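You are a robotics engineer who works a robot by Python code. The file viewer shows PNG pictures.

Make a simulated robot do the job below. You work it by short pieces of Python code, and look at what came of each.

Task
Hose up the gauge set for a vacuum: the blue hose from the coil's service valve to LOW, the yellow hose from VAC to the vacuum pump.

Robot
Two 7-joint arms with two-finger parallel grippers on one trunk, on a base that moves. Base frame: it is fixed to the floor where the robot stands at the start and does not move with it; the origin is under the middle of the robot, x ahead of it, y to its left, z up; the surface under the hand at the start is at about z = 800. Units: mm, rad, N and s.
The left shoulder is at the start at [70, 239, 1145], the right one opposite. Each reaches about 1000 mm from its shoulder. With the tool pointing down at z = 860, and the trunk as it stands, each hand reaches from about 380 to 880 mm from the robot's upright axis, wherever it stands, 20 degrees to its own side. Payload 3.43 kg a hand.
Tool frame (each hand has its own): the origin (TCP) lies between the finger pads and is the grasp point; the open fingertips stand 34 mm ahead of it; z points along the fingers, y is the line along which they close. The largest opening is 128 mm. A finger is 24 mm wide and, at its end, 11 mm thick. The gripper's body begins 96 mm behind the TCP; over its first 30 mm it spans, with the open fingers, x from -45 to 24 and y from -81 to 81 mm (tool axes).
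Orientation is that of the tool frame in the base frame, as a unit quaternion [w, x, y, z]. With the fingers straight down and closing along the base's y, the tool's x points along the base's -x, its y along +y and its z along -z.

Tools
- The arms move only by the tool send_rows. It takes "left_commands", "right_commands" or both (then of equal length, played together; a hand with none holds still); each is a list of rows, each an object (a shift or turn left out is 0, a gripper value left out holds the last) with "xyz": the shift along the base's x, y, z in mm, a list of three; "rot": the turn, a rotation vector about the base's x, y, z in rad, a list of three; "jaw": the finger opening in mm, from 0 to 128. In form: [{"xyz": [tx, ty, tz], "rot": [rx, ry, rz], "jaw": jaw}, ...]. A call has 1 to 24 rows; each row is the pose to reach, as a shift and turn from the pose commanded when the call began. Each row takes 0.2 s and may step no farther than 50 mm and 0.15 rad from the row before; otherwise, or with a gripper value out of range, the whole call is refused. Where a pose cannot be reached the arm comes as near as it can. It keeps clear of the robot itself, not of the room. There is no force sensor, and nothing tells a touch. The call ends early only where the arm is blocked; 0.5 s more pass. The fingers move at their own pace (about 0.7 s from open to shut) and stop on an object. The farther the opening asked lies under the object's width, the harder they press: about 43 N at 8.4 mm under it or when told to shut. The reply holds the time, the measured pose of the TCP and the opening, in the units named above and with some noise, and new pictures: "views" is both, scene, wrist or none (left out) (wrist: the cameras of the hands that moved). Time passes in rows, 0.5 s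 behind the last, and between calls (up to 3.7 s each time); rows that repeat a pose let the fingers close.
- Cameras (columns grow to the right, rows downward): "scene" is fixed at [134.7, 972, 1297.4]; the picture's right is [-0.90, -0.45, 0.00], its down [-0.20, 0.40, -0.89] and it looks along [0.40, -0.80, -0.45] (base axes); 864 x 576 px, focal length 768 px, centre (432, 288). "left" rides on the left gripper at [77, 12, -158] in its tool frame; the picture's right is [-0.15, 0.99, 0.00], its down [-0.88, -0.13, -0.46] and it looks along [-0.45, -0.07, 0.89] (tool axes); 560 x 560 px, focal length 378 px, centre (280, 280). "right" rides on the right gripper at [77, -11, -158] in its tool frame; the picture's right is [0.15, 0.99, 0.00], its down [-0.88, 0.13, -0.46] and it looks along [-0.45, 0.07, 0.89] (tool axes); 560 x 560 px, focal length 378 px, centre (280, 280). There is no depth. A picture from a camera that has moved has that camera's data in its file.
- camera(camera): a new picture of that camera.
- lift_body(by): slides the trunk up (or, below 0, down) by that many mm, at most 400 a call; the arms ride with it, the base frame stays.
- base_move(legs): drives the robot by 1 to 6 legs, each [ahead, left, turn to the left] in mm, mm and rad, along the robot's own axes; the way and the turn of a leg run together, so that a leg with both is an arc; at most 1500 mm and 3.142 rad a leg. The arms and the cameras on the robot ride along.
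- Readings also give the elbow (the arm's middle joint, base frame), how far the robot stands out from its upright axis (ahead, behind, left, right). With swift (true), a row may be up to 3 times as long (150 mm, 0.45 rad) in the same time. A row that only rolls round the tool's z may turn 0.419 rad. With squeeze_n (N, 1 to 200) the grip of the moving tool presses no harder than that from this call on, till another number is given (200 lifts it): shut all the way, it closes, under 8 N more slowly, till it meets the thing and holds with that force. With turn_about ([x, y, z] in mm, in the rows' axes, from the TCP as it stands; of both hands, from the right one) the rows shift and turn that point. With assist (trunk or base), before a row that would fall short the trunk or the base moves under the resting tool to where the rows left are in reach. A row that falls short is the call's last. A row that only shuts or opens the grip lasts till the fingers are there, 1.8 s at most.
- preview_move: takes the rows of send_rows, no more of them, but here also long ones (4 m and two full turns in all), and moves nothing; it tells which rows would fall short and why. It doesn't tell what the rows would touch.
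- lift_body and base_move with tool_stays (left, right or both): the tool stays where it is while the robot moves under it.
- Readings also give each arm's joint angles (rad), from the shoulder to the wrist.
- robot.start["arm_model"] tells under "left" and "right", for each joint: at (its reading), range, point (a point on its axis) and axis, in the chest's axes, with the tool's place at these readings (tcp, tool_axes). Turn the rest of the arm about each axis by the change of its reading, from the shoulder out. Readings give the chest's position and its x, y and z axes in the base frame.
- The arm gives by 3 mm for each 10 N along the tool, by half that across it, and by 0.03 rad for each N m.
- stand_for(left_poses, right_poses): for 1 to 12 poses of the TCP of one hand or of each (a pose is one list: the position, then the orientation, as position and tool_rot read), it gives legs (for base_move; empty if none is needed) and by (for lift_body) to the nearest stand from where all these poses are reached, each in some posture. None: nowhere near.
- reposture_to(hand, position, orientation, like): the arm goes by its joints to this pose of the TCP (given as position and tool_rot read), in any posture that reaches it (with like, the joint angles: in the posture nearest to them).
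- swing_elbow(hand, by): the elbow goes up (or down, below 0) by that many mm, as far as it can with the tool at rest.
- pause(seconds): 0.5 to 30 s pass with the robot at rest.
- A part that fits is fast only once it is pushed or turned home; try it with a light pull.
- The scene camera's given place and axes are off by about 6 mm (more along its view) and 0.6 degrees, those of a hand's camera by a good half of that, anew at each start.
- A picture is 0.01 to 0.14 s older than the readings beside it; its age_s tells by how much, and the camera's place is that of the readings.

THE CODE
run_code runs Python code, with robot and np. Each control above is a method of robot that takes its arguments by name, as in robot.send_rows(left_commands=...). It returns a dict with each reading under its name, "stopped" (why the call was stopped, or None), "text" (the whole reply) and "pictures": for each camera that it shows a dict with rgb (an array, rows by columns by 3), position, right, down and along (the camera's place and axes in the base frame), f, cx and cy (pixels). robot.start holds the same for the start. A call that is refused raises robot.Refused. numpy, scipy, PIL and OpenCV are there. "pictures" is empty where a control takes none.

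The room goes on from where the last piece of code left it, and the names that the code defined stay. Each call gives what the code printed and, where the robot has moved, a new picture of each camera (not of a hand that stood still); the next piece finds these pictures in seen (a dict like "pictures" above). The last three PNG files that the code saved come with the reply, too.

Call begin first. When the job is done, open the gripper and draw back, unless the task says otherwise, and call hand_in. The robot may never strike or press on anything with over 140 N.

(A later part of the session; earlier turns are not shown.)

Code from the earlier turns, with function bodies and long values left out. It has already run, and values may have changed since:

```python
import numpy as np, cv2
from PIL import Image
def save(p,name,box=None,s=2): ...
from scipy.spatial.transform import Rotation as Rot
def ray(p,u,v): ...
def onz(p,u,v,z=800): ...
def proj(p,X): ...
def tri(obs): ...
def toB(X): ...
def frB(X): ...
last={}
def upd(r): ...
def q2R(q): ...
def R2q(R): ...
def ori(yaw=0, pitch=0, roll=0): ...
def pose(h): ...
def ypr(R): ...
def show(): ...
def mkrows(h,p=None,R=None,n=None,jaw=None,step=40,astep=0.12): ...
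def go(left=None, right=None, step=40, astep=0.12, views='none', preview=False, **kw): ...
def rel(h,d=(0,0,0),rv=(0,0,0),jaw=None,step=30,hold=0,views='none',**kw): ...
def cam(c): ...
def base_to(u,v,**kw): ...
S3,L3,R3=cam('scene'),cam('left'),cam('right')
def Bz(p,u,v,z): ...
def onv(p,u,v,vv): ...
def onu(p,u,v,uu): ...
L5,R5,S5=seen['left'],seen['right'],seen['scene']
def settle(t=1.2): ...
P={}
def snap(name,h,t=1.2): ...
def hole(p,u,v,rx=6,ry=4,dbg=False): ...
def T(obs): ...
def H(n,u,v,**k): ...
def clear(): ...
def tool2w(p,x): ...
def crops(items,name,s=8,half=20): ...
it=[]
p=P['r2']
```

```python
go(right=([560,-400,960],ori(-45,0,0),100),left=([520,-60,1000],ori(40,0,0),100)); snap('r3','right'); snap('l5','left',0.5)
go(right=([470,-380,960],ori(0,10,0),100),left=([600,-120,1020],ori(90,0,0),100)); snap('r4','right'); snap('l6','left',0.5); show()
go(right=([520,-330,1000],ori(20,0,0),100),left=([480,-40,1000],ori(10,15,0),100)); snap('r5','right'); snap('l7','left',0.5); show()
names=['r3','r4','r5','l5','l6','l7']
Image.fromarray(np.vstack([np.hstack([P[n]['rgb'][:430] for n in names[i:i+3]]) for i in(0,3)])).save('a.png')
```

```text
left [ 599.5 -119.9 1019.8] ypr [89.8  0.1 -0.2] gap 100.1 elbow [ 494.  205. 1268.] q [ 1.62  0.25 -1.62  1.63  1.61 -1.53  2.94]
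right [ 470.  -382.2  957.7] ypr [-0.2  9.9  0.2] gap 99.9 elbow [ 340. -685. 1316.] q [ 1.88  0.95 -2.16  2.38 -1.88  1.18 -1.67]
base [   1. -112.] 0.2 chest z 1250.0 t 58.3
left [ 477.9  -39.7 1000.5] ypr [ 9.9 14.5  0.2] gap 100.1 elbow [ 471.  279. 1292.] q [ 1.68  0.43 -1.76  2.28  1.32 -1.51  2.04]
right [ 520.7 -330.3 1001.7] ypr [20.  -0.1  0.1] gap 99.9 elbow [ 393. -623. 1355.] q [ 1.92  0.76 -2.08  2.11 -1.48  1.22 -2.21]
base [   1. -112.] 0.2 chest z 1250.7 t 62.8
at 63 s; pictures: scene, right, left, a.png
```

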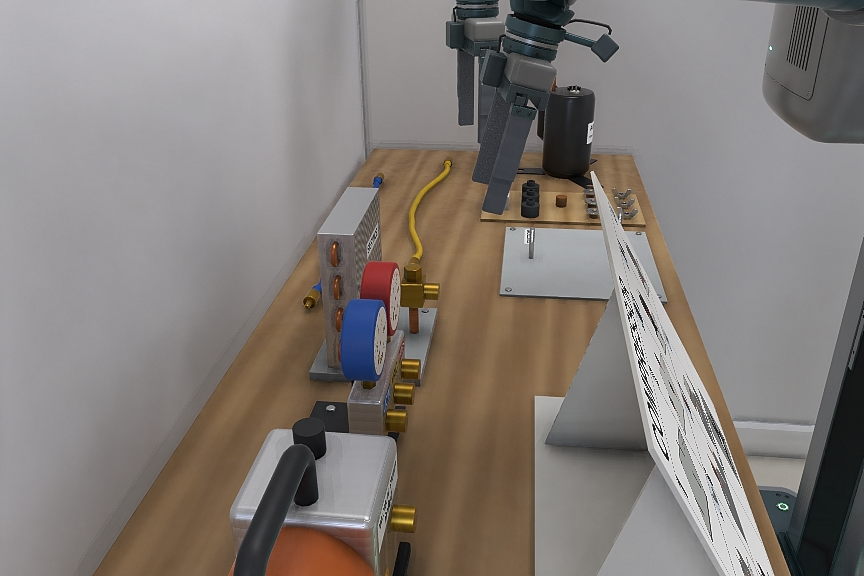

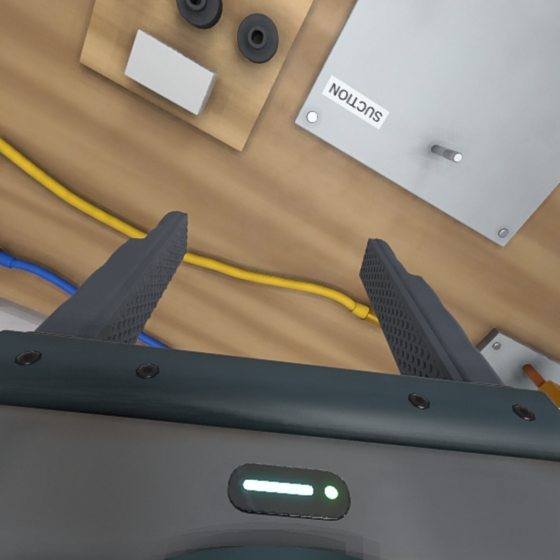

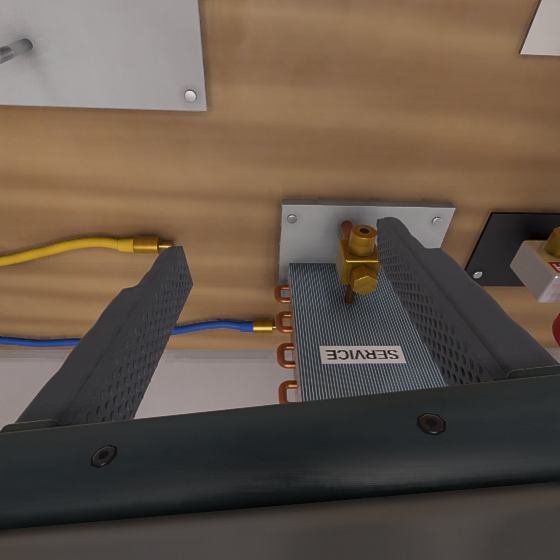

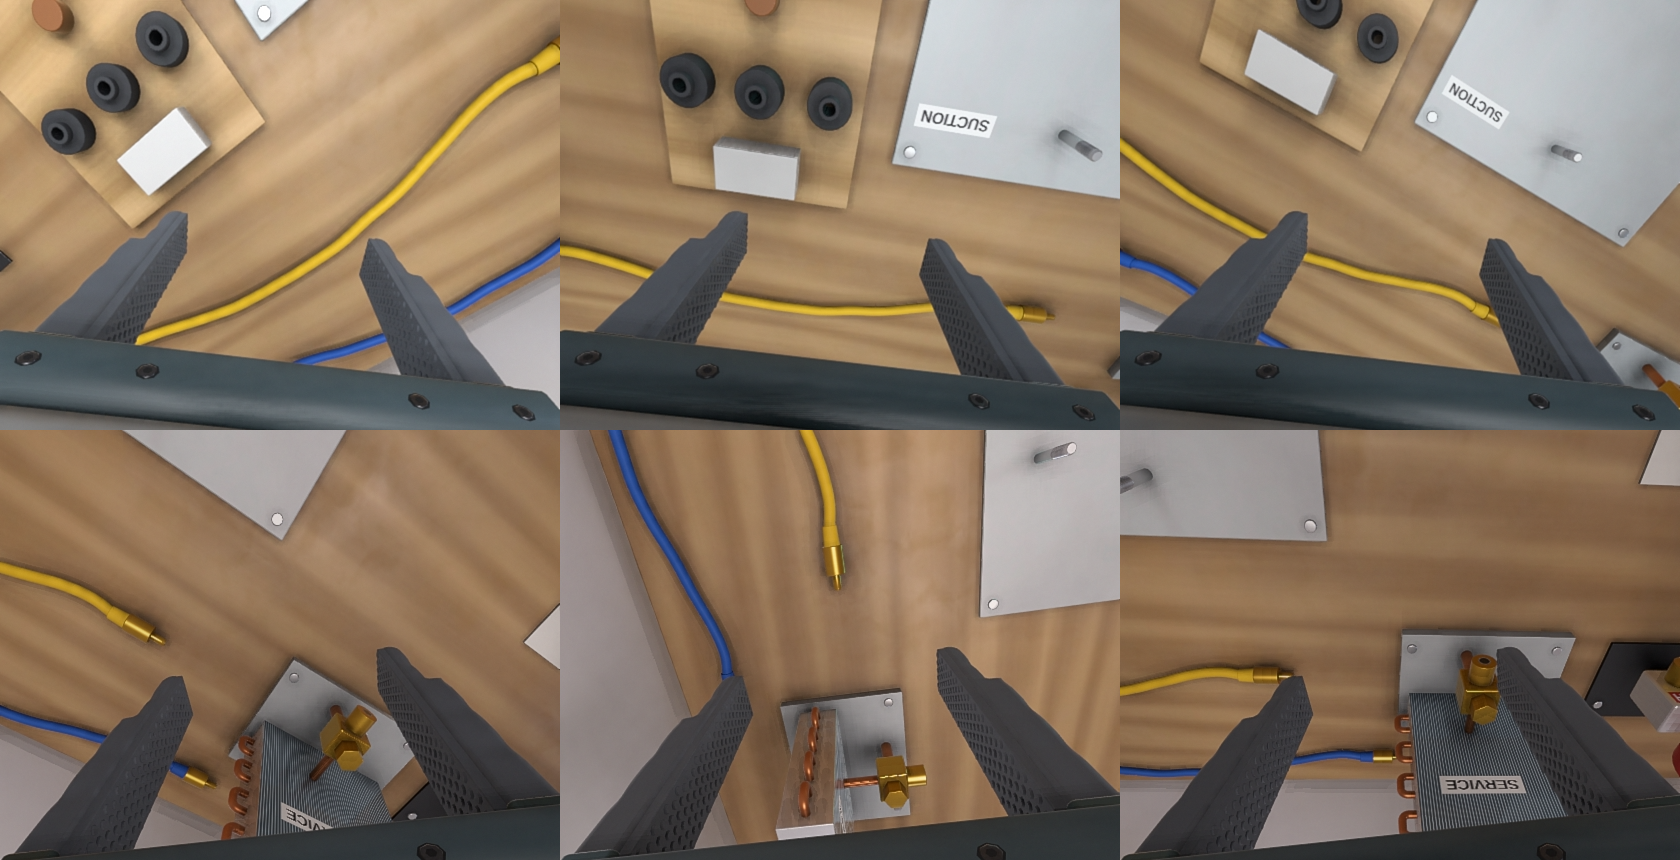

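```python
from scipy.optimize import least_squares
P['S']=S5; P['S']['hand']='scene'; P['l4']['hand']='left'
def blob(p,u,v,r):
    g=p['rgb'].astype(float).mean(2)
    gx=cv2.Sobel(g,cv2.CV_64F,1,0);gy=cv2.Sobel(g,cv2.CV_64F,0,1);m=np.hypot(gx,gy)
    u-=0.5;v-=0.5
    for it in range(4):
        ys,xs=np.mgrid[max(0,int(v)-r-2):int(v)+r+3,int(u)-r-2:int(u)+r+3]
        w=np.minimum(m[ys,xs],60)*(np.hypot(xs-u,ys-v)<=r); w[w<25]=0
        u,v=(w*xs).sum()/w.sum(),(w*ys).sum()/w.sum()
    return u+0.5,v+0.5
LM={'A':dict(l0=(185,142),l1=(93,173.5),l4=(163,63),l5=(277.5,89.5),l6=(433,174.5),l7=(190.5,95.5),r0=(502,51),r5=(503,232.5),S=(508.5,290)),
'B':dict(r0=(280.5,9.5),r1=(67,39),r3=(264.5,13),r4=(349.5,152),r5=(312,117),S=(512.5,229)),
'C':dict(l0=(280,228),l1=(212.5,271),l4=(267,163),l5=(294,247.5),l6=(328.5,272),l7=(292,218.5),r0=(539,174),r5=(496.5,346),S=(425.5,310.7)),
'D':dict(l0=(405,212),l1=(358,253),l3=(24,306),l4=(401.5,144),l7=(436.5,220.5)),
'E':dict(l0=(465,262),l4=(465.5,202),l5=(412.5,386),l7=(478,274.5)),
'F':dict(l3=(202.5,340),S=(330.5,408))}
for k,d in LM.items():
    for n in d:
        if n!='S':
            q=blob(P[n],*d[n],9 if k in 'AB' else 7)
            if np.hypot(q[0]-d[n][0],q[1]-d[n][1])<1.5: d[n]=q
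            else: print('kept',k,n,q,d[n])
LM['G']=dict(l0=(429,64),l1=(376.5,83),l2=(145.5,133),l5=(524,212),l7=(520.5,55),S=(535,396))
LM['T1']=dict(r0=(232,68),r1=(139.5,106),r3=(263.5,122),r4=(286.5,208.5),r5=(242,151),S=(481,219.5))
LM['T2']=dict(r0=(81,42),r1=(141,259),r2=(30,173),r3=(133,227),r4=(112,183.5),r5=(80,63))
def HH(**d): return {n:H(n,*uv)[1:] for n,uv in d.items()}
LM['coil']=HH(l1=(260.5,265.5),l2=(35.5,305.5),l7=(364,230.5)); LM['coil']['S']=(437.8,291.3)
LM['HIGH']=HH(l1=(479.5,238.5),l2=(235.5,282),l3=(62.5,304.5)); LM['HIGH']['S']=(419,369)
LM['VAC']=HH(l1=(536.5,231.5),l2=(287,275.5),l3=(106.5,299)); LM['VAC']['S']=(412.7,394)
LM['LOW']=HH(l2=(340.5,269)); LM['LOW']['S']=(405.3,421.2)
LM['pump']=HH(l2=(498,219.5),l3=(283,251.5)); LM['pump']['S']=(414.5,519)
LM['bf']=dict(r2=(303.7,290.5),r1=(329,337),r0=(41,232))
FT=[('r2',(11.5,-39.9,34),(205.8,216.5)),('r2',(-11.5,-39.9,34),(204.5,255.3)),('r2',(11.5,39.9,34),(351.6,236.3)),('r2',(-11.5,39.9,34),(342.8,272.1)),
    ('l1',(11.5,-50.1,34),(182.4,246.1)),('l1',(-11.5,-50.1,34),(193,284.8)),('l1',(11.5,50.1,34),(377.3,219.6))]
def corr(p,c):
    M=np.array([p['right'],p['down'],p['along']]).T
    M2=M@Rot.from_rotvec(c[3:6]).as_matrix()
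    q=dict(p); q.update(position=np.array(p['position'])+M@c[:3],right=M2[:,0],down=M2[:,1],along=M2[:,2],f=p['f']*(1+c[6])); return q
keys=list(LM); HN=['left','right','scene']
def fit():
    keys=list(LM)
    x0=np.concatenate([np.zeros(21)]+[tri([(P[n],*uv) for n,uv in LM[k].items()])[0] for k in keys])
    def res(x,det=False):
        C={h:x[7*i:7*i+7] for i,h in enumerate(HN)}; Q={n:corr(p,C[p['hand']]) for n,p in P.items() if 'hand' in p}
        o=[]
        for j,k in enumerate(keys):
            X=x[21+3*j:24+3*j]
            e={n:proj(Q[n],X)-uv for n,uv in LM[k].items()}
            if det: print(k,toB(X).round(1),{n:v.round(1).tolist() for n,v in e.items()})
            o+=list(e.values())
        for n,t,uv in FT:
            e=proj(Q[n],tool2w(P[n],t))-uv; o.append(e)
            if det: print('ft',n,e.round(1))
        for h in HN:
            s=0.55 if h!='scene' else 1
            o.append(0.6*C[h]/np.array([6*s,6*s,14*s,.01*s,.01*s,.01*s,.01]))
        return np.concatenate(o)
    s=least_squares(res,x0,loss='soft_l1',x_scale='jac'); res(s.x,True)
    return {h:s.x[7*i:7*i+7] for i,h in enumerate(HN)},{k:toB(s.x[21+3*j:24+3*j]) for j,k in enumerate(keys)}
CAL,XL=fit()
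for h in HN: print(h,CAL[h][:3],np.degrees(CAL[h][3:6]),CAL[h][6])
```

```text
A [ 456.  -104.1  805. ] {'l0': [-1.6, 0.8], 'l1': [-0.3, 0.6], 'l4': [0.8, -0.7], 'l5': [-0.1, 1.0], 'l6': [0.6, -1.7], 'l7': [1.1, -0.7], 'r0': [0.9, -0.3], 'r5': [-1.3, 0.2], 'S': [-0.1, 0.1]}
B [ 454.5 -330.3  804.9] {'r0': [-0.1, 0.1], 'r1': [-0.7, -0.3], 'r3': [0.7, -0.1], 'r4': [-0.4, -0.4], 'r5': [-2.1, 0.5], 'S': [0.6, 0.2]}
C [563.5 -17.6 811.8] {'l0': [-1.5, 0.6], 'l1': [-0.4, 0.8], 'l4': [1.1, -0.3], 'l5': [-0.2, 0.1], 'l6': [0.4, -1.3], 'l7': [0.9, -1.6], 'r0': [1.1, -0.4], 'r5': [-0.4, 0.4], 'S': [-1.1, 0.1]}
D [564.2 127.1 812. ] {'l0': [-1.6, 1.4], 'l1': [-0.3, 0.8], 'l3': [0.1, -0.5], 'l4': [0.6, -0.5], 'l7': [0.7, -0.4]}
E [637.9 199.5 812.8] {'l0': [-2.2, 1.6], 'l4': [0.5, -0.3], 'l5': [-0.2, -0.0], 'l7': [0.8, -0.4]}
F [597.1 341.2 907. ] {'l3': [-0.2, 23.6], 'S': [0.9, 1.1]}
G [419.7 151.2 804.3] {'l0': [-1.1, 1.1], 'l1': [-0.2, 0.7], 'l2': [-0.0, -1.4], 'l5': [-0.5, 1.7], 'l7': [2.0, -2.1], 'S': [-0.1, -0.1]}
T1 [ 510.5 -372.7  803.1] {'r0': [-0.4, 0.4], 'r1': [-1.3, 0.2], 'r3': [2.9, -0.7], 'r4': [-0.2, -1.2], 'r5': [-2.3, 0.9], 'S': [-0.1, 0.1]}
T2 [ 509.  -521.5  805.1] {'r0': [2.2, -0.1], 'r1': [-0.9, 1.4], 'r2': [0.0, -0.2], 'r3': [1.0, 1.3], 'r4': [1.3, -0.5], 'r5': [-1.6, -0.6]}
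coil [539.1  36.9 869.8] {'l1': [-0.7, 0.9], 'l2': [0.7, 0.1], 'l7': [0.3, -0.7], 'S': [0.6, -0.4]}
HIGH [539.4 213.9 871. ] {'l1': [-0.5, -0.0], 'l2': [1.3, -0.7], 'l3': [-0.2, 0.6], 'S': [-0.0, -0.4]}
VAC [539.7 258.1 871. ] {'l1': [-0.7, -0.2], 'l2': [1.7, -0.8], 'l3': [-0.1, 0.7], 'S': [-0.1, -0.6]}
LOW [540.7 300.8 869.8] {'l2': [0.0, -0.3], 'S': [-0.3, -0.2]}
pump [515.2 424.6 870.9] {'l2': [0.3, -0.6], 'l3': [-0.7, 0.6], 'S': [-0.2, 0.2]}
bf [ 722.1 -589.9  804.9] {'r2': [0.4, 0.5], 'r1': [-2.4, 0.3], 'r0': [1.6, 0.2]}
ft r2 [ 2. -0.]
ft r2 [ 1.1 -0.3]
ft r2 [-0.5 -0.3]
ft r2 [-0.6  0.6]
ft l1 [ 0.1 -0. ]
ft l1 [ 0.1 -0.7]
ft l1 [-4.6  0.6]
left [-3.017 -4.778  7.342] [-0.182  0.339 -0.255] -0.007070995612827107
right [ 3.062  2.299 -6.504] [ 0.166 -0.152  0.277] -0.003469612655932696
scene [1.916 3.377 6.787] [0.215 0.293 0.346] 0.006585368551345208
at 63 s; pictures: none, as the robot has not moved
```

```python
del LM['F']
FT=[(n,(t[0],t[1]+np.sign(t[1])*1.0,t[2]),uv) for n,t,uv in FT]
import io,contextlib
with contextlib.redirect_stdout(io.StringIO()): CAL,XL=fit()
for h in HN: print(h,CAL[h][:3],np.degrees(CAL[h][3:6]),CAL[h][6])
print({k:v.round(1).tolist() for k,v in XL.items()})
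Q={n:corr(p,CAL[p['hand']]) for n,p in P.items() if 'hand' in p}
def snap(name,h,t=1.2):
    if t: settle(t)
    p=cam(h); p['hand']=h
    if h!='scene': p['tcp']=pose(h)
    P[name]=p; Q[name]=corr(p,CAL[h]); return Q[name]
def T(obs):
    X,e=tri([(Q[n] if isinstance(n,str) else n,u,v) for n,u,v in obs]); return toB(X).round(1),[x.tolist() for x in e]
for uv in((303.7,290.5),(306.3,276.5),(311.3,249.5),(315.5,230)): print(Bz(Q['r2'],*uv,808))
print('blue near',Bz(Q['l5'],216,356,808),Bz(Q['l5'],188,343,808),Bz(Q['l7'],277,329,808),Bz(Q['l7'],254,327,808))
go(left=([560,-40,1060],ori(45,0,0),60),right=([640,-430,960],ori(-50,0,0),50))
go(right=([716,-556,870],ori(-90,0,4),44)); p=snap('r6','right'); show(); clear()
save(p,'a.png',(170,150,390,370),4)
```

```text
left [-3.834 -4.659  4.789] [-0.232  0.446 -0.199] -0.004320162236285625
right [  3.204   2.451 -10.852] [ 0.114 -0.135  0.258] 0.003921179221974731
scene [ 4.025 -2.409  1.352] [-0.028  0.181  0.582] 0.005794874100373449
{'A': [455.6, -104.1, 806.0], 'B': [453.9, -329.9, 805.5], 'C': [563.3, -17.7, 813.2], 'D': [564.0, 127.3, 813.1], 'E': [638.2, 200.1, 813.7], 'G': [419.3, 151.3, 805.6], 'T1': [510.2, -372.5, 803.6], 'T2': [508.6, -521.3, 806.4], 'coil': [538.6, 36.8, 871.3], 'HIGH': [539.1, 213.9, 872.8], 'VAC': [539.4, 258.1, 872.9], 'LOW': [540.5, 300.6, 871.7], 'pump': [514.9, 424.6, 872.6], 'bf': [722.4, -589.9, 805.7]}
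[ 721.6 -588.3  808. ]
[ 721.5 -575.   808. ]
[ 721.3 -550.8  808. ]
[ 721.6 -534.3  808. ]
blue near [725.8 -19.  808. ] [726.  -54.5 808. ] [735.4 -27.7 808. ] [731.  -57.4 808. ]
left [ 562.9  -39.  1060.5] ypr [45.2  0.3 -0.2] gap 60.0 elbow [ 468.  290. 1305.] q [ 1.71  0.46 -1.62  1.87  1.68 -1.54  2.2 ]
right [ 717.  -555.2  868.6] ypr [-90.2   0.3   4. ] gap 43.8 elbow [ 401. -632. 1253.] q [ 1.63  0.78 -2.14  1.21 -1.36  1.03 -1.19]
base [   1. -112.] 0.2 chest z 1250.9 t 68.7
extent u 771  v -717 351
at 69 s; pictures: scene, right, left, a.png
```

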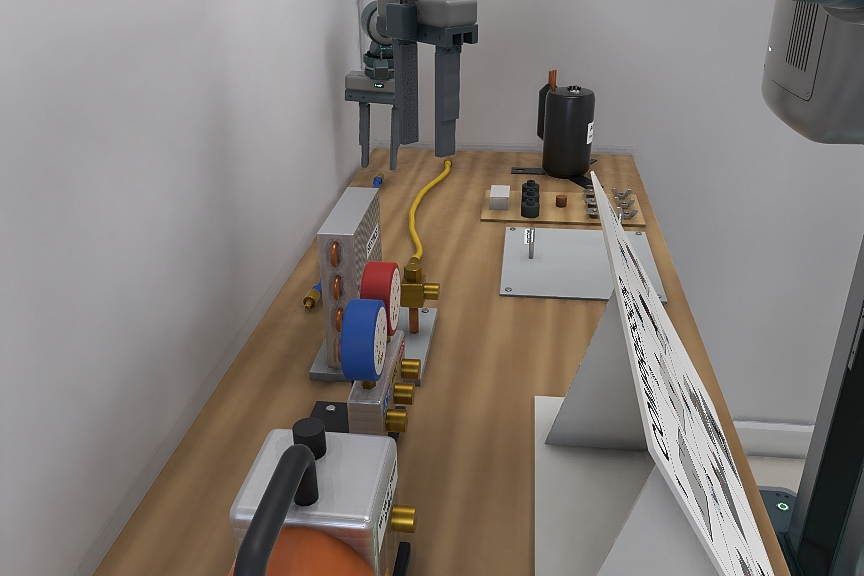

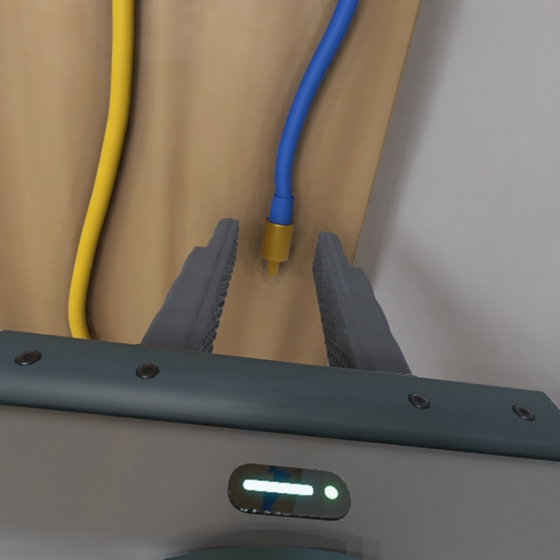

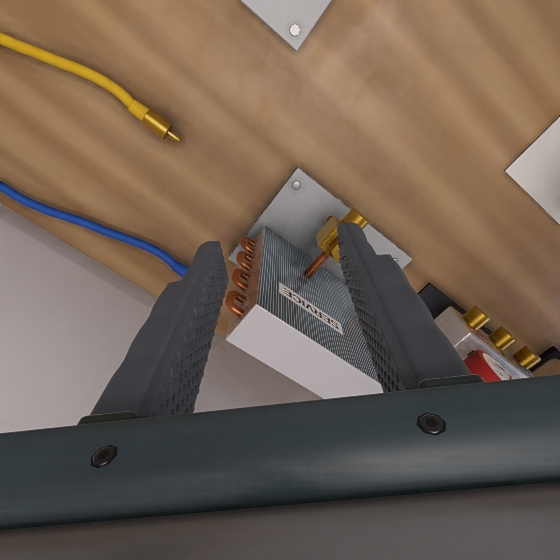

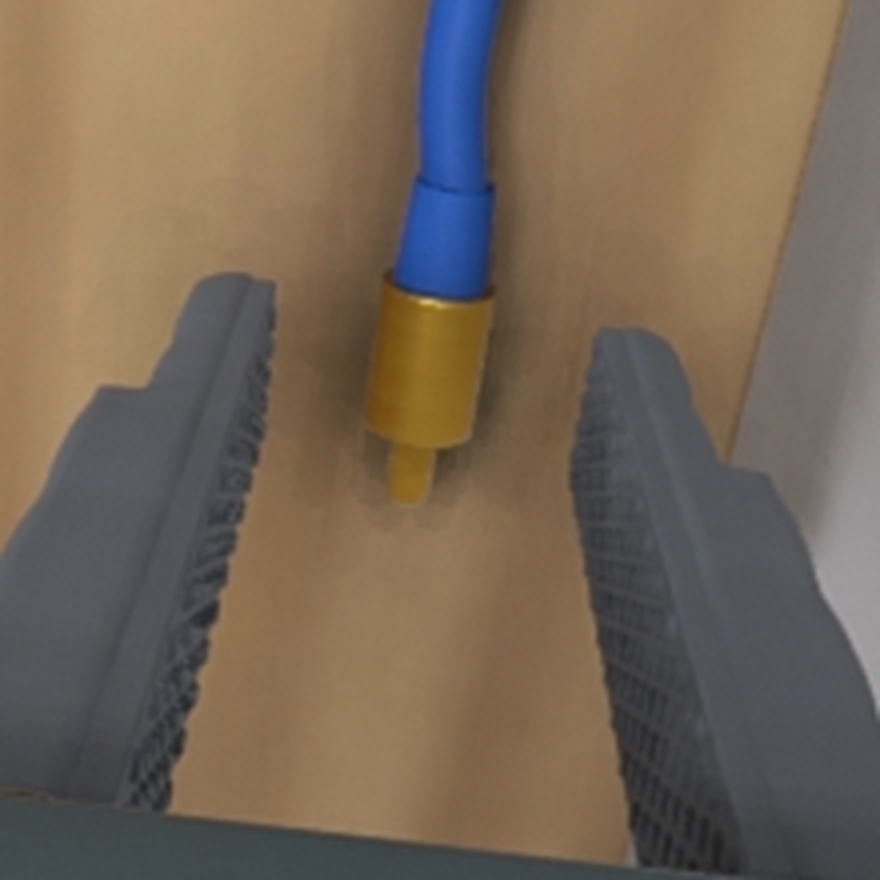

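```python
for uv in((272.3,275.3),(274.5,257.5),(279.8,221.5),(283.7,196)): print(Bz(p,*uv,808))
print(T([('r6',272.3,275.3),('r2',303.7,290.5),('r1',329,337),('r0',41,232)]))
go(right=([721,-558,845],ori(-90,0,0),36)); settle(); show(); clear()
for z in(838,836,834.5,833,831.5):
    p0,_=pose('right')
    if z==838: go(right=([721,-558,z],ori(-90,0,0)))
    else: rel('right',(0,0,z-zp))
    zp=z; settle(0.8); print(z,pose('right')[0],ypr(pose('right')[1]))
    if pose('right')[0][2]-z>1.5 and z<838: break
```

```text
[ 723.2 -589.8  808. ]
[ 722.9 -576.6  808. ]
[ 722.9 -551.6  808. ]
[ 723.  -535.3  808. ]
(array([ 723.8, -591.8,  803.2]), [[0.1, -0.6], [1.5, 1.1], [-1.8, 0.4], [1.2, 0.4]])
left [ 562.9  -38.9 1060.5] ypr [45.2  0.3 -0.2] gap 60.0 elbow [ 468.  290. 1305.] q [ 1.71  0.46 -1.62  1.87  1.68 -1.54  2.2 ]
right [ 720.2 -558.2  845.4] ypr [-90.   -0.5   0.1] gap 35.8 elbow [ 416. -612. 1232.] q [ 1.57  0.73 -2.11  1.07 -1.29  1.09 -1.29]
base [   1. -112.] 0.2 chest z 1250.9 t 71.4
extent u 781  v -698 351
838 [ 721.928 -559.249  839.1  ] [-89.863   0.413   0.011]
836 [ 721.401 -558.639  837.2  ] [-90.022   0.733  -0.043]
834.5 [ 721.036 -559.677  836.1  ] [-90.022   0.733  -0.043]
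at 76 s; pictures: scene, right
```

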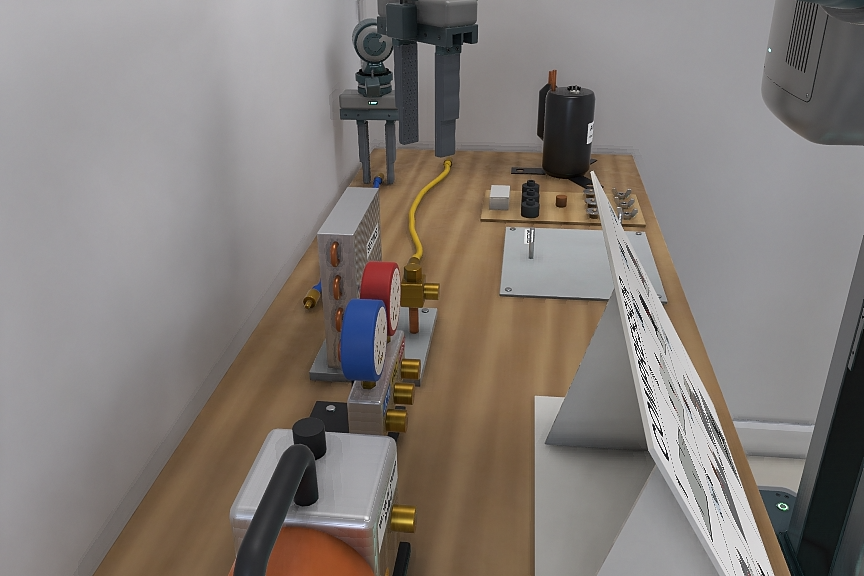

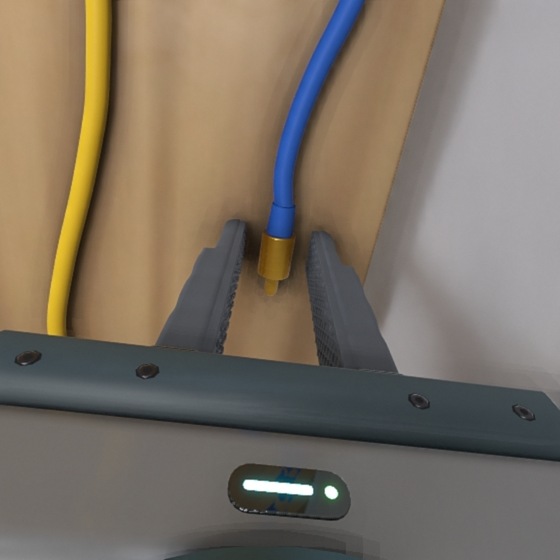

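```python
def track(p0,p1,u,v,h=14,s=12):
    a=cv2.cvtColor(p0['rgb'],cv2.COLOR_RGB2Lab).astype(np.float32);b=cv2.cvtColor(p1['rgb'],cv2.COLOR_RGB2Lab).astype(np.float32)
    u,v=int(u),int(v); hx,hy=(h,h) if np.isscalar(h) else h
    t=a[v-hy:v+hy+1,u-hx:u+hx+1]; w=b[v-hy-s:v+hy+s+1,u-hx-s:u+hx+s+1]
    m=cv2.matchTemplate(w,t,cv2.TM_SQDIFF); j,i=np.unravel_index(m.argmin(),m.shape)
    def sub(a,b,c): return 0.5*(a-c)/(a-2*b+c+1e-9)
    dx=sub(*m[j,i-1:i+2]) if 0<i<2*s else 0; dy=sub(*m[j-1:j+2,i]) if 0<j<2*s else 0
    return np.array([i-s+dx,j-s+dy])
pa=snap('t0','right',0.5); print(pose('right')[0])
z=834.5
for i in range(3):
    rel('right',(0,0,-1.5)); z-=1.5; pb=snap('t1','right',0.8); print(z,pose('right')[0],ypr(pose('right')[1]),track(pa,pb,276,255,(16,30)))
    if pose('right')[0][2]-z>3: break
```

```text
[ 721.036 -559.677  836.1  ]
833.0 [ 721.324 -559.46   833.4  ] [-90.022   0.479  -0.082] [1.172 0.789]
831.5 [ 721.446 -559.715  833.   ] [-90.022   0.413   0.012] [1.13  0.548]
830.0 [ 721.446 -559.715  833.   ] [-90.022   0.413   0.012] [1.135 0.522]
at 80 s; pictures: scene
```

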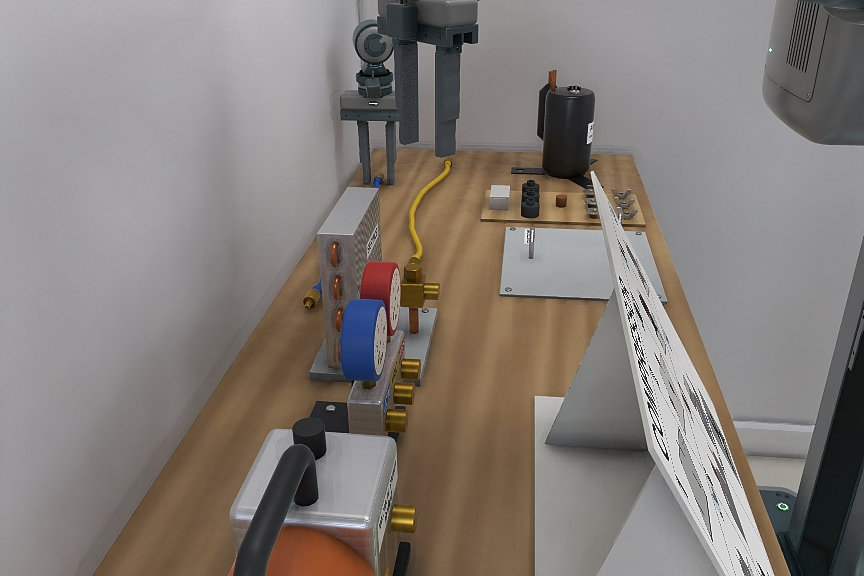

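```python
rel('right',(0.8,0,3.8)); settle(0.5); print(pose('right')[0])
rel('right',jaw=0,hold=3); pa=snap('g0','right',0.5); show()
rel('right',(0,0,15)); pb=snap('g1','right'); show()
crops([(pa,276,255,[]),(pb,276,255,[])],'a.png',6,55)
```

```text
[ 722.445 -560.491  834.   ]
left [ 561.3  -39.4 1061. ] ypr [45.2  0.4 -0.1] gap 60.0 elbow [ 469.  287. 1305.] q [ 1.72  0.46 -1.63  1.87  1.69 -1.53  2.19]
right [ 723.  -559.6  835.1] ypr [-90.    0.5  -0.1] gap 16.5 elbow [ 423. -606. 1229.] q [ 1.56  0.7  -2.15  1.04 -1.26  1.07 -1.3 ]
base [   1. -112.] 0.2 chest z 1249.8 t 82.9
left [ 561.3  -39.4 1061. ] ypr [45.2  0.4 -0.1] gap 60.0 elbow [ 469.  287. 1305.] q [ 1.72  0.46 -1.63  1.87  1.69 -1.53  2.19]
right [ 722.5 -560.6  851.7] ypr [-90.    0.5  -0.1] gap 16.5 elbow [ 418. -612. 1238.] q [ 1.59  0.71 -2.15  1.07 -1.27  1.09 -1.29]
base [   1. -112.] 0.2 chest z 1249.8 t 84.9
at 85 s; pictures: scene, right, a.png
```

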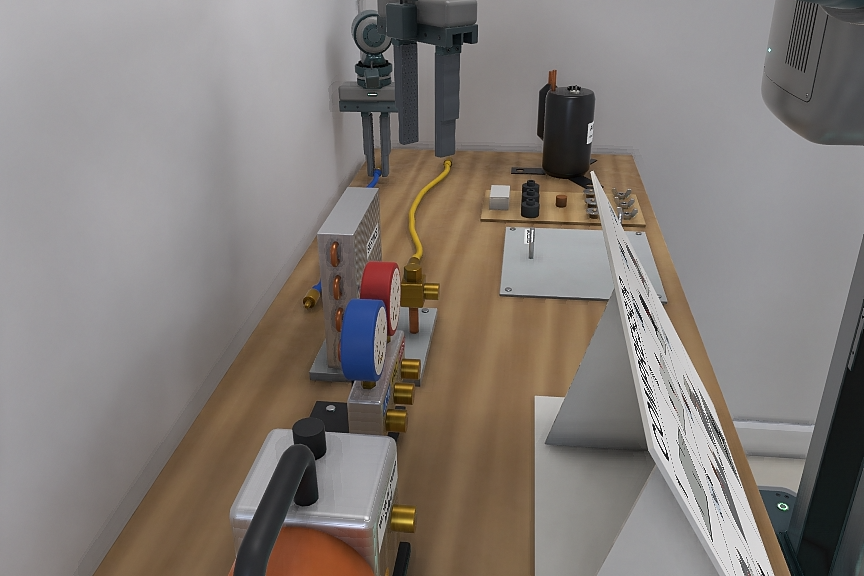

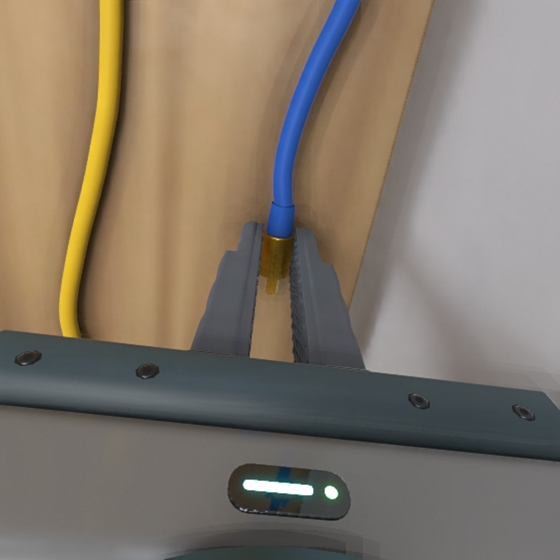

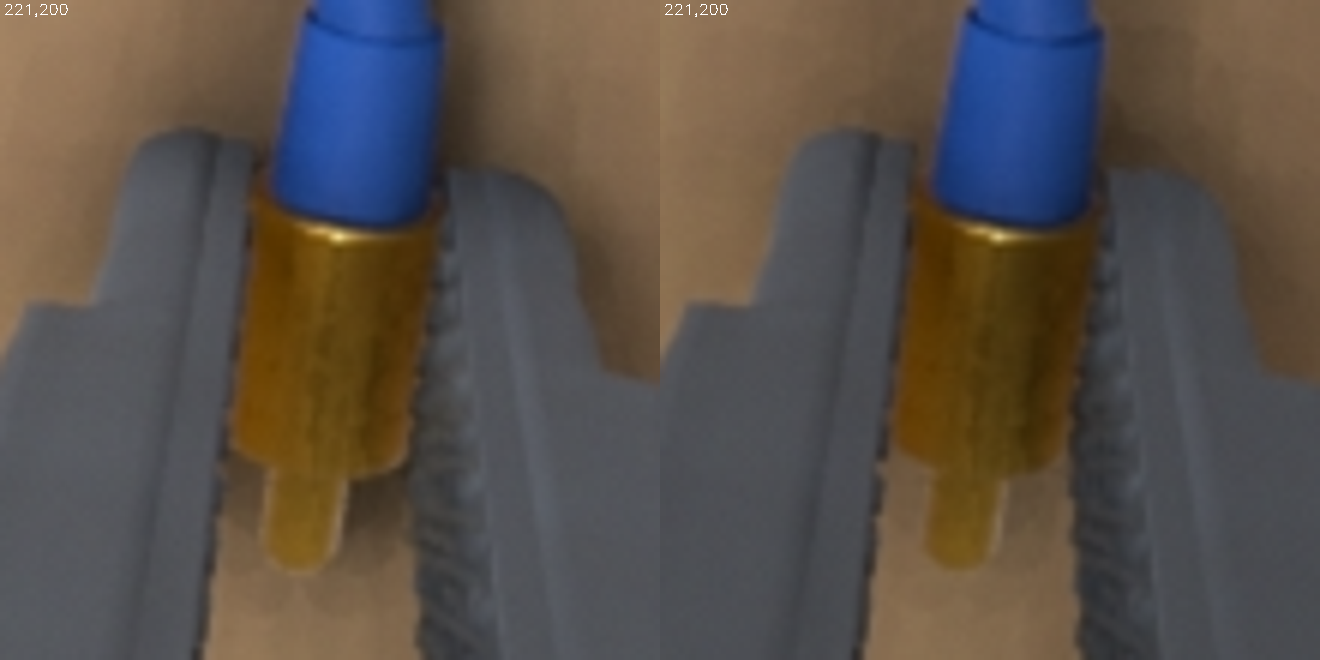

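```python
go(right=([705,-600,850],None),step=15); settle(0.5); show(); clear()
go(right=([690,-640,850],None),step=15); settle(0.5); show(); clear()
go(left=([680,-130,1030],ori(85,0,0),60),preview=True)
go(left=([660,-130,1030],ori(80,0,0),60)); p=snap('l8','left'); show(); clear()
```

```text
left [ 561.3  -39.5 1061. ] ypr [45.2  0.4 -0.1] gap 60.0 elbow [ 467.  288. 1305.] q [ 1.72  0.46 -1.63  1.87  1.69 -1.53  2.19]
right [ 704.8 -599.2  849. ] ypr [-90.2   0.4   0. ] gap 16.5 elbow [ 398. -633. 1237.] q [ 1.59  0.78 -2.15  1.09 -1.28  1.08 -1.34]
base [   1. -112.] 0.2 chest z 1249.8 t 86.5
extent u 765  v -719 351
left [ 561.3  -39.5 1061. ] ypr [45.2  0.4 -0.1] gap 60.0 elbow [ 468.  290. 1306.] q [ 1.72  0.46 -1.63  1.87  1.69 -1.53  2.19]
right [ 690.4 -639.1  848.5] ypr [-90.2   0.4   0. ] gap 16.5 elbow [ 382. -650. 1236.] q [ 1.58  0.85 -2.14  1.08 -1.28  1.09 -1.41]
base [   1. -112.] 0.2 chest z 1249.0 t 88.0
extent u 750  v -737 351
every row is in reach
left [ 658.4 -131.5 1028.7] ypr [79.8 -0.2  0. ] gap 60.0 elbow [ 499.  172. 1291.] q [ 1.66  0.18 -1.67  1.38  1.68 -1.5   2.58]
right [ 690.7 -639.   848.6] ypr [-90.2   0.4   0. ] gap 16.5 elbow [ 382. -650. 1236.] q [ 1.58  0.85 -2.14  1.08 -1.29  1.09 -1.4 ]
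base [   1. -112.] 0.2 chest z 1249.0 t 91.0
extent u 750  v -738 242
at 91 s; pictures: scene, right, left
```

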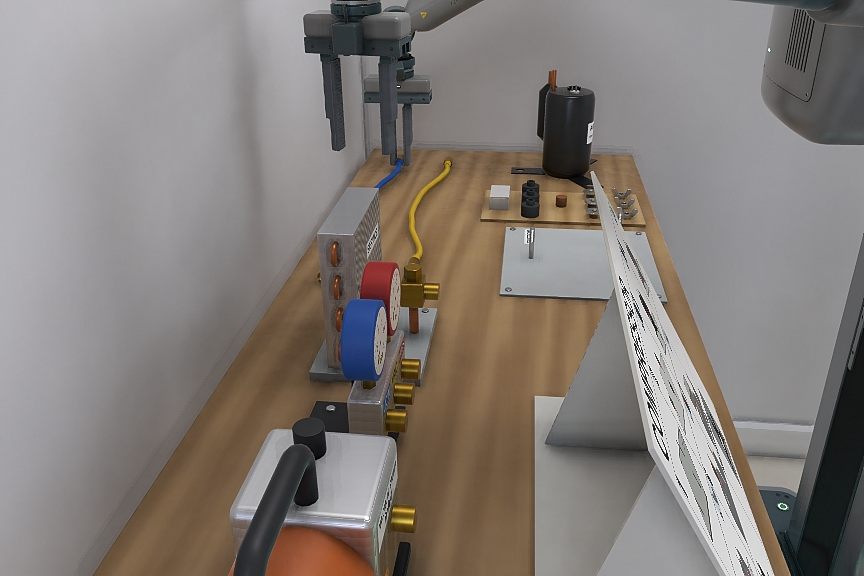

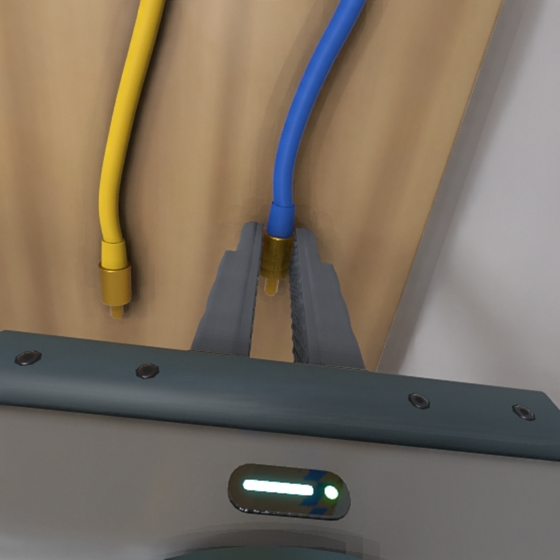

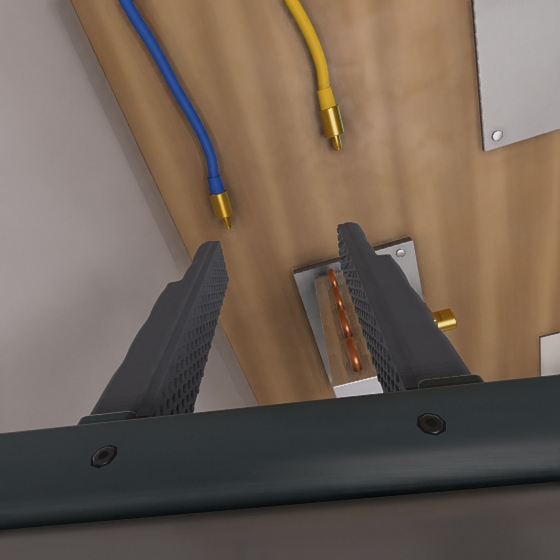

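```python
a=Bz(p,228.5,229,807.5); b=Bz(p,219.5,193,807.5); print(a,b,Bz(p,215,177,807.5),np.degrees(np.arctan2(*(a-b)[1::-1])))
yaw=np.degrees(np.arctan2(*(a-b)[1::-1]))
go(left=([a[0]-6,a[1]-32,880],ori(yaw,0,-3),44)); p=snap('l9','left'); show(); clear()
crops([(p,280,240,[])],'a.png',8,60)
```

```text
[727.3 -97.5 807.5] [ 721.8 -135.4  807.5] [ 720.  -151.4  807.5] 81.74295004077221
left [ 724.  -128.9  880.7] ypr [81.8 -0.1 -3.1] gap 44.2 elbow [ 498.  131. 1190.] q [ 1.46  0.08 -1.75  1.07  1.52 -1.31  2.43]
right [ 690.7 -639.   848.6] ypr [-90.2   0.4   0. ] gap 16.5 elbow [ 381. -652. 1235.] q [ 1.59  0.85 -2.14  1.08 -1.29  1.09 -1.4 ]
base [   1. -112.] 0.2 chest z 1246.2 t 93.8
extent u 784  v -739 209
at 94 s; pictures: scene, left, a.png
```

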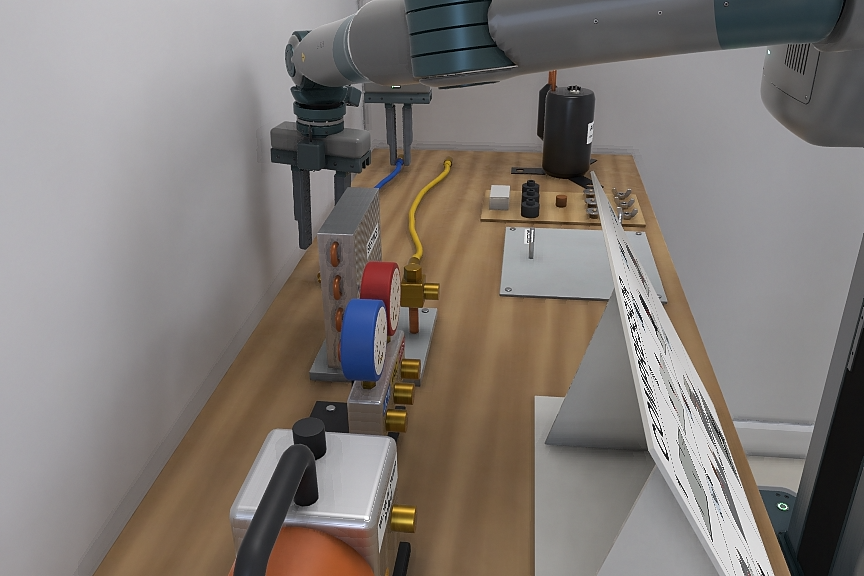

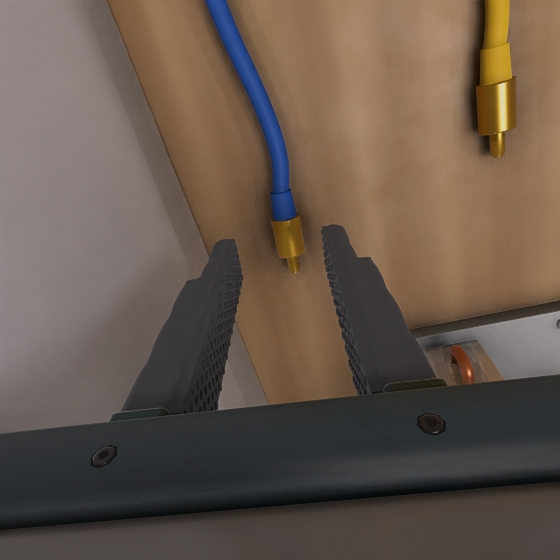

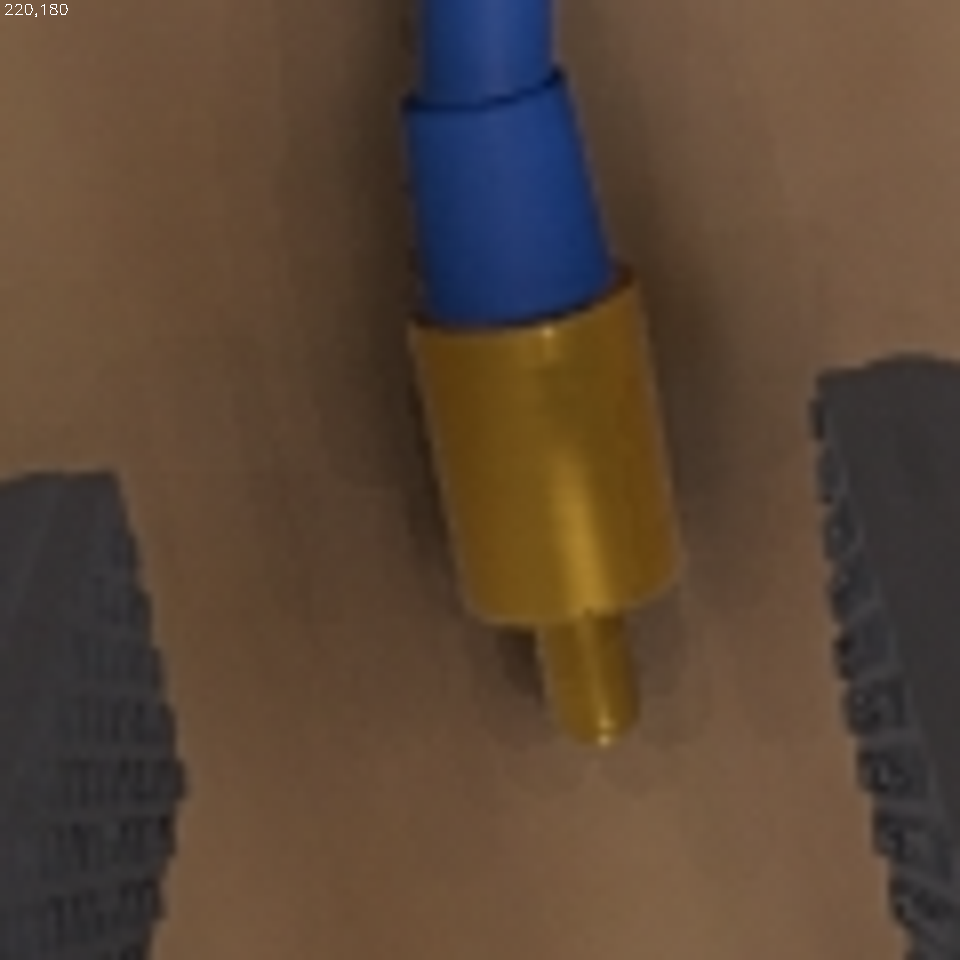

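```python
tip,fr,re,bo=[Bz(p,*uv,807.5) for uv in((294.5,272),(291.6,253.5),(285.3,217),(280.7,191))]
print(tip,fr,re,bo); d=(tip-bo)/np.linalg.norm(tip-bo); yaw=np.degrees(np.arctan2(d[1],d[0])); print(yaw)
g=fr-17.5*d
go(left=([g[0],g[1],848],ori(yaw,0,0),36),step=20); settle(); show(); clear()
go(left=([g[0],g[1],835.5],ori(yaw,0,0))); p=snap('t0','left'); show(); clear()
def intool(p,u,v,zt):
    t,R=p['tcp']; o,d=ray(p,u,v); o=R.T@(toB(o)-t); d=R.T@toB(d); return o+d*(zt-o[2])/d[2]
crops([(p,280,260,[proj(p,tool2w(p,(x,0,pose('left')[0][2]-807.5))) for x in(7,-18,-31)])],'a.png',8,60)
```

```text
[728.1 -99.2 807.5] [ 726.4 -112.6  807.5] [ 723.5 -137.3  807.5] [ 721.7 -153.6  807.5]
83.2901631922431
left [ 723.6 -129.2  847.3] ypr [83.4  0.2  0.1] gap 36.2 elbow [ 496.  113. 1176.] q [ 1.42  0.04 -1.78  0.95  1.56 -1.31  2.38]
right [ 690.7 -639.   848.5] ypr [-90.2   0.4   0. ] gap 16.5 elbow [ 382. -655. 1234.] q [ 1.59  0.85 -2.14  1.08 -1.29  1.09 -1.4 ]
base [   1. -112.] 0.2 chest z 1245.7 t 95.9
extent u 788  v -739 191
left [ 724.5 -129.7  835.3] ypr [83.4  0.2  0.1] gap 36.2 elbow [ 495.  108. 1165.] q [ 1.4   0.03 -1.78  0.92  1.55 -1.3   2.37]
right [ 690.7 -639.   848.5] ypr [-90.2   0.4   0. ] gap 16.5 elbow [ 382. -655. 1234.] q [ 1.59  0.85 -2.14  1.08 -1.29  1.09 -1.4 ]
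base [   1. -112.] 0.2 chest z 1245.7 t 98.1
extent u 789  v -739 190
at 98 s; pictures: scene, left, a.png
```

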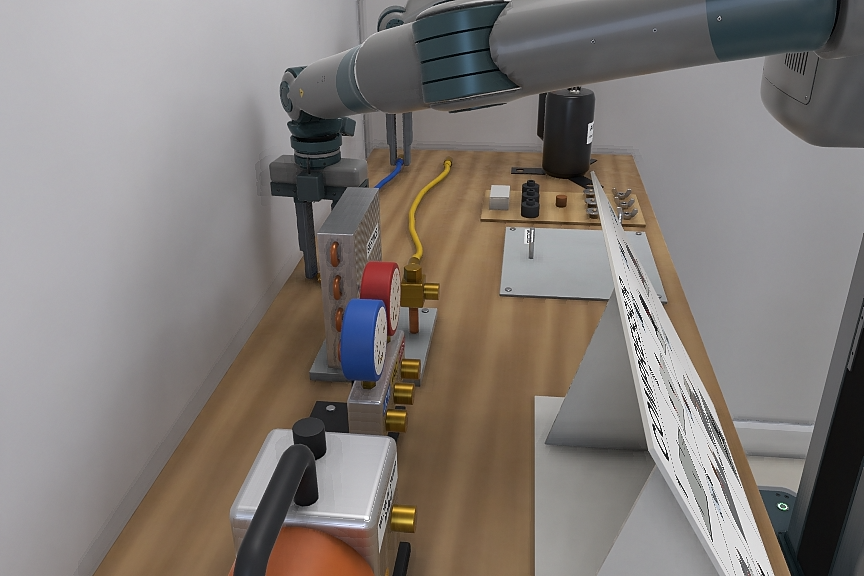

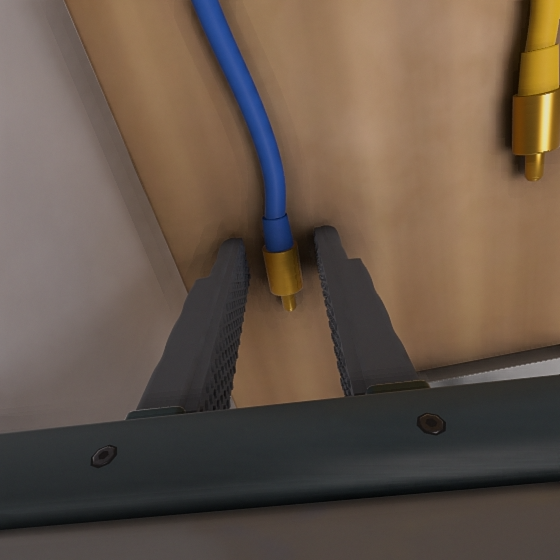

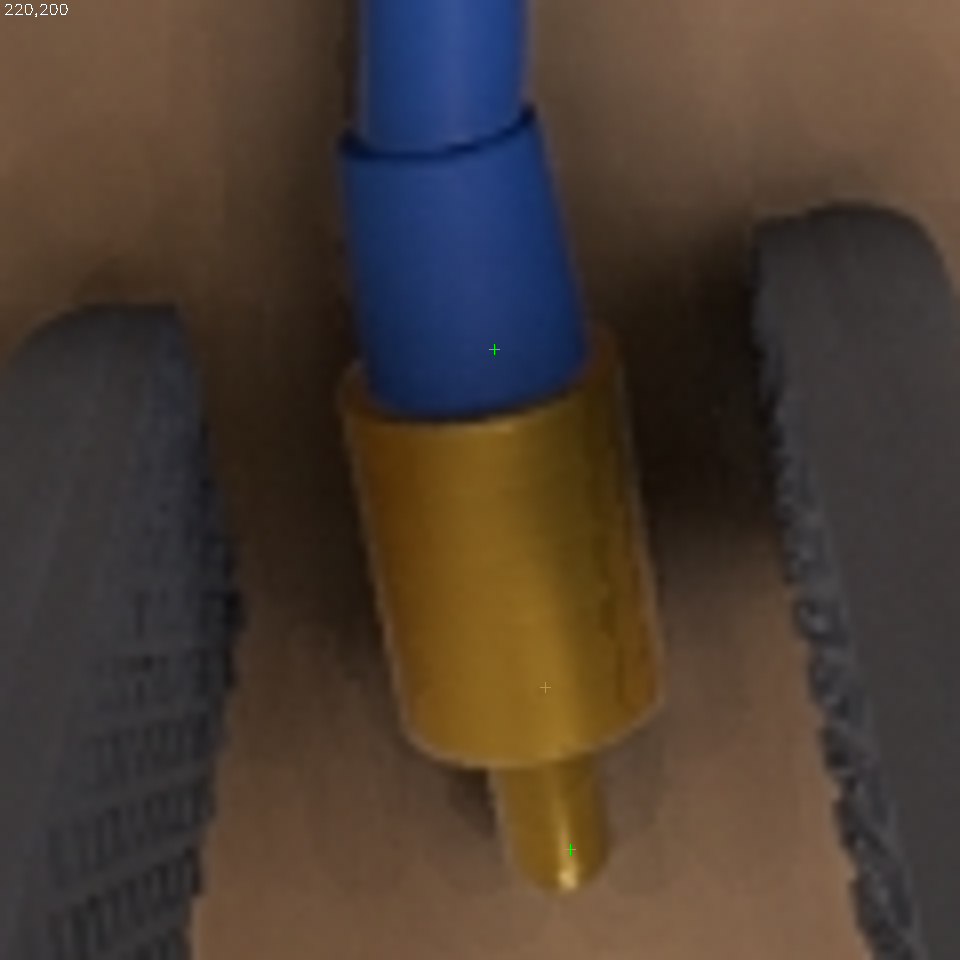

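```python
rel('left',(0.5,0,-1)); rel('left',jaw=0,hold=3); pa=snap('g2','left',0.5); show()
go(left=([700,-150,880],ori(80,0,0)),right=([680,-600,880],ori(-85,0,0)),step=15)
go(left=([660,-170,980],ori(65,0,0)),right=([650,-560,980],ori(-65,0,0)),step=20,astep=0.06); pb=snap('g3','left'); pc=snap('g4','right',0); show(); clear()
crops([(pa,280,265,[]),(pb,280,265,[]),(Q['g1'],276,255,[]),(pc,276,255,[])],'a.png',5,55)
```

```text
left [ 724.5 -130.1  835.1] ypr [83.4  0.3  0.2] gap 16.4 elbow [ 496.  107. 1164.] q [ 1.4   0.02 -1.78  0.92  1.55 -1.3   2.36]
right [ 690.6 -639.1  848.5] ypr [-90.2   0.4   0. ] gap 16.5 elbow [ 382. -655. 1234.] q [ 1.59  0.85 -2.14  1.08 -1.29  1.09 -1.4 ]
base [   1. -112.] 0.2 chest z 1245.7 t 100.5
left [ 658.5 -170.7  981.8] ypr [64.7  0.2 -0.1] gap 16.4 elbow [ 501.  128. 1252.] q [ 1.57  0.08 -1.68  1.29  1.59 -1.47  2.33]
right [ 650.5 -560.1  982.5] ypr [-64.6   0.3   0.2] gap 16.5 elbow [ 346. -685. 1316.] q [ 1.85  0.94 -2.12  1.51 -1.39  1.26 -1.52]
base [   1. -112.] 0.2 chest z 1259.7 t 105.1
extent u 725  v -767 201
at 106 s; pictures: scene, right, left, a.png
```

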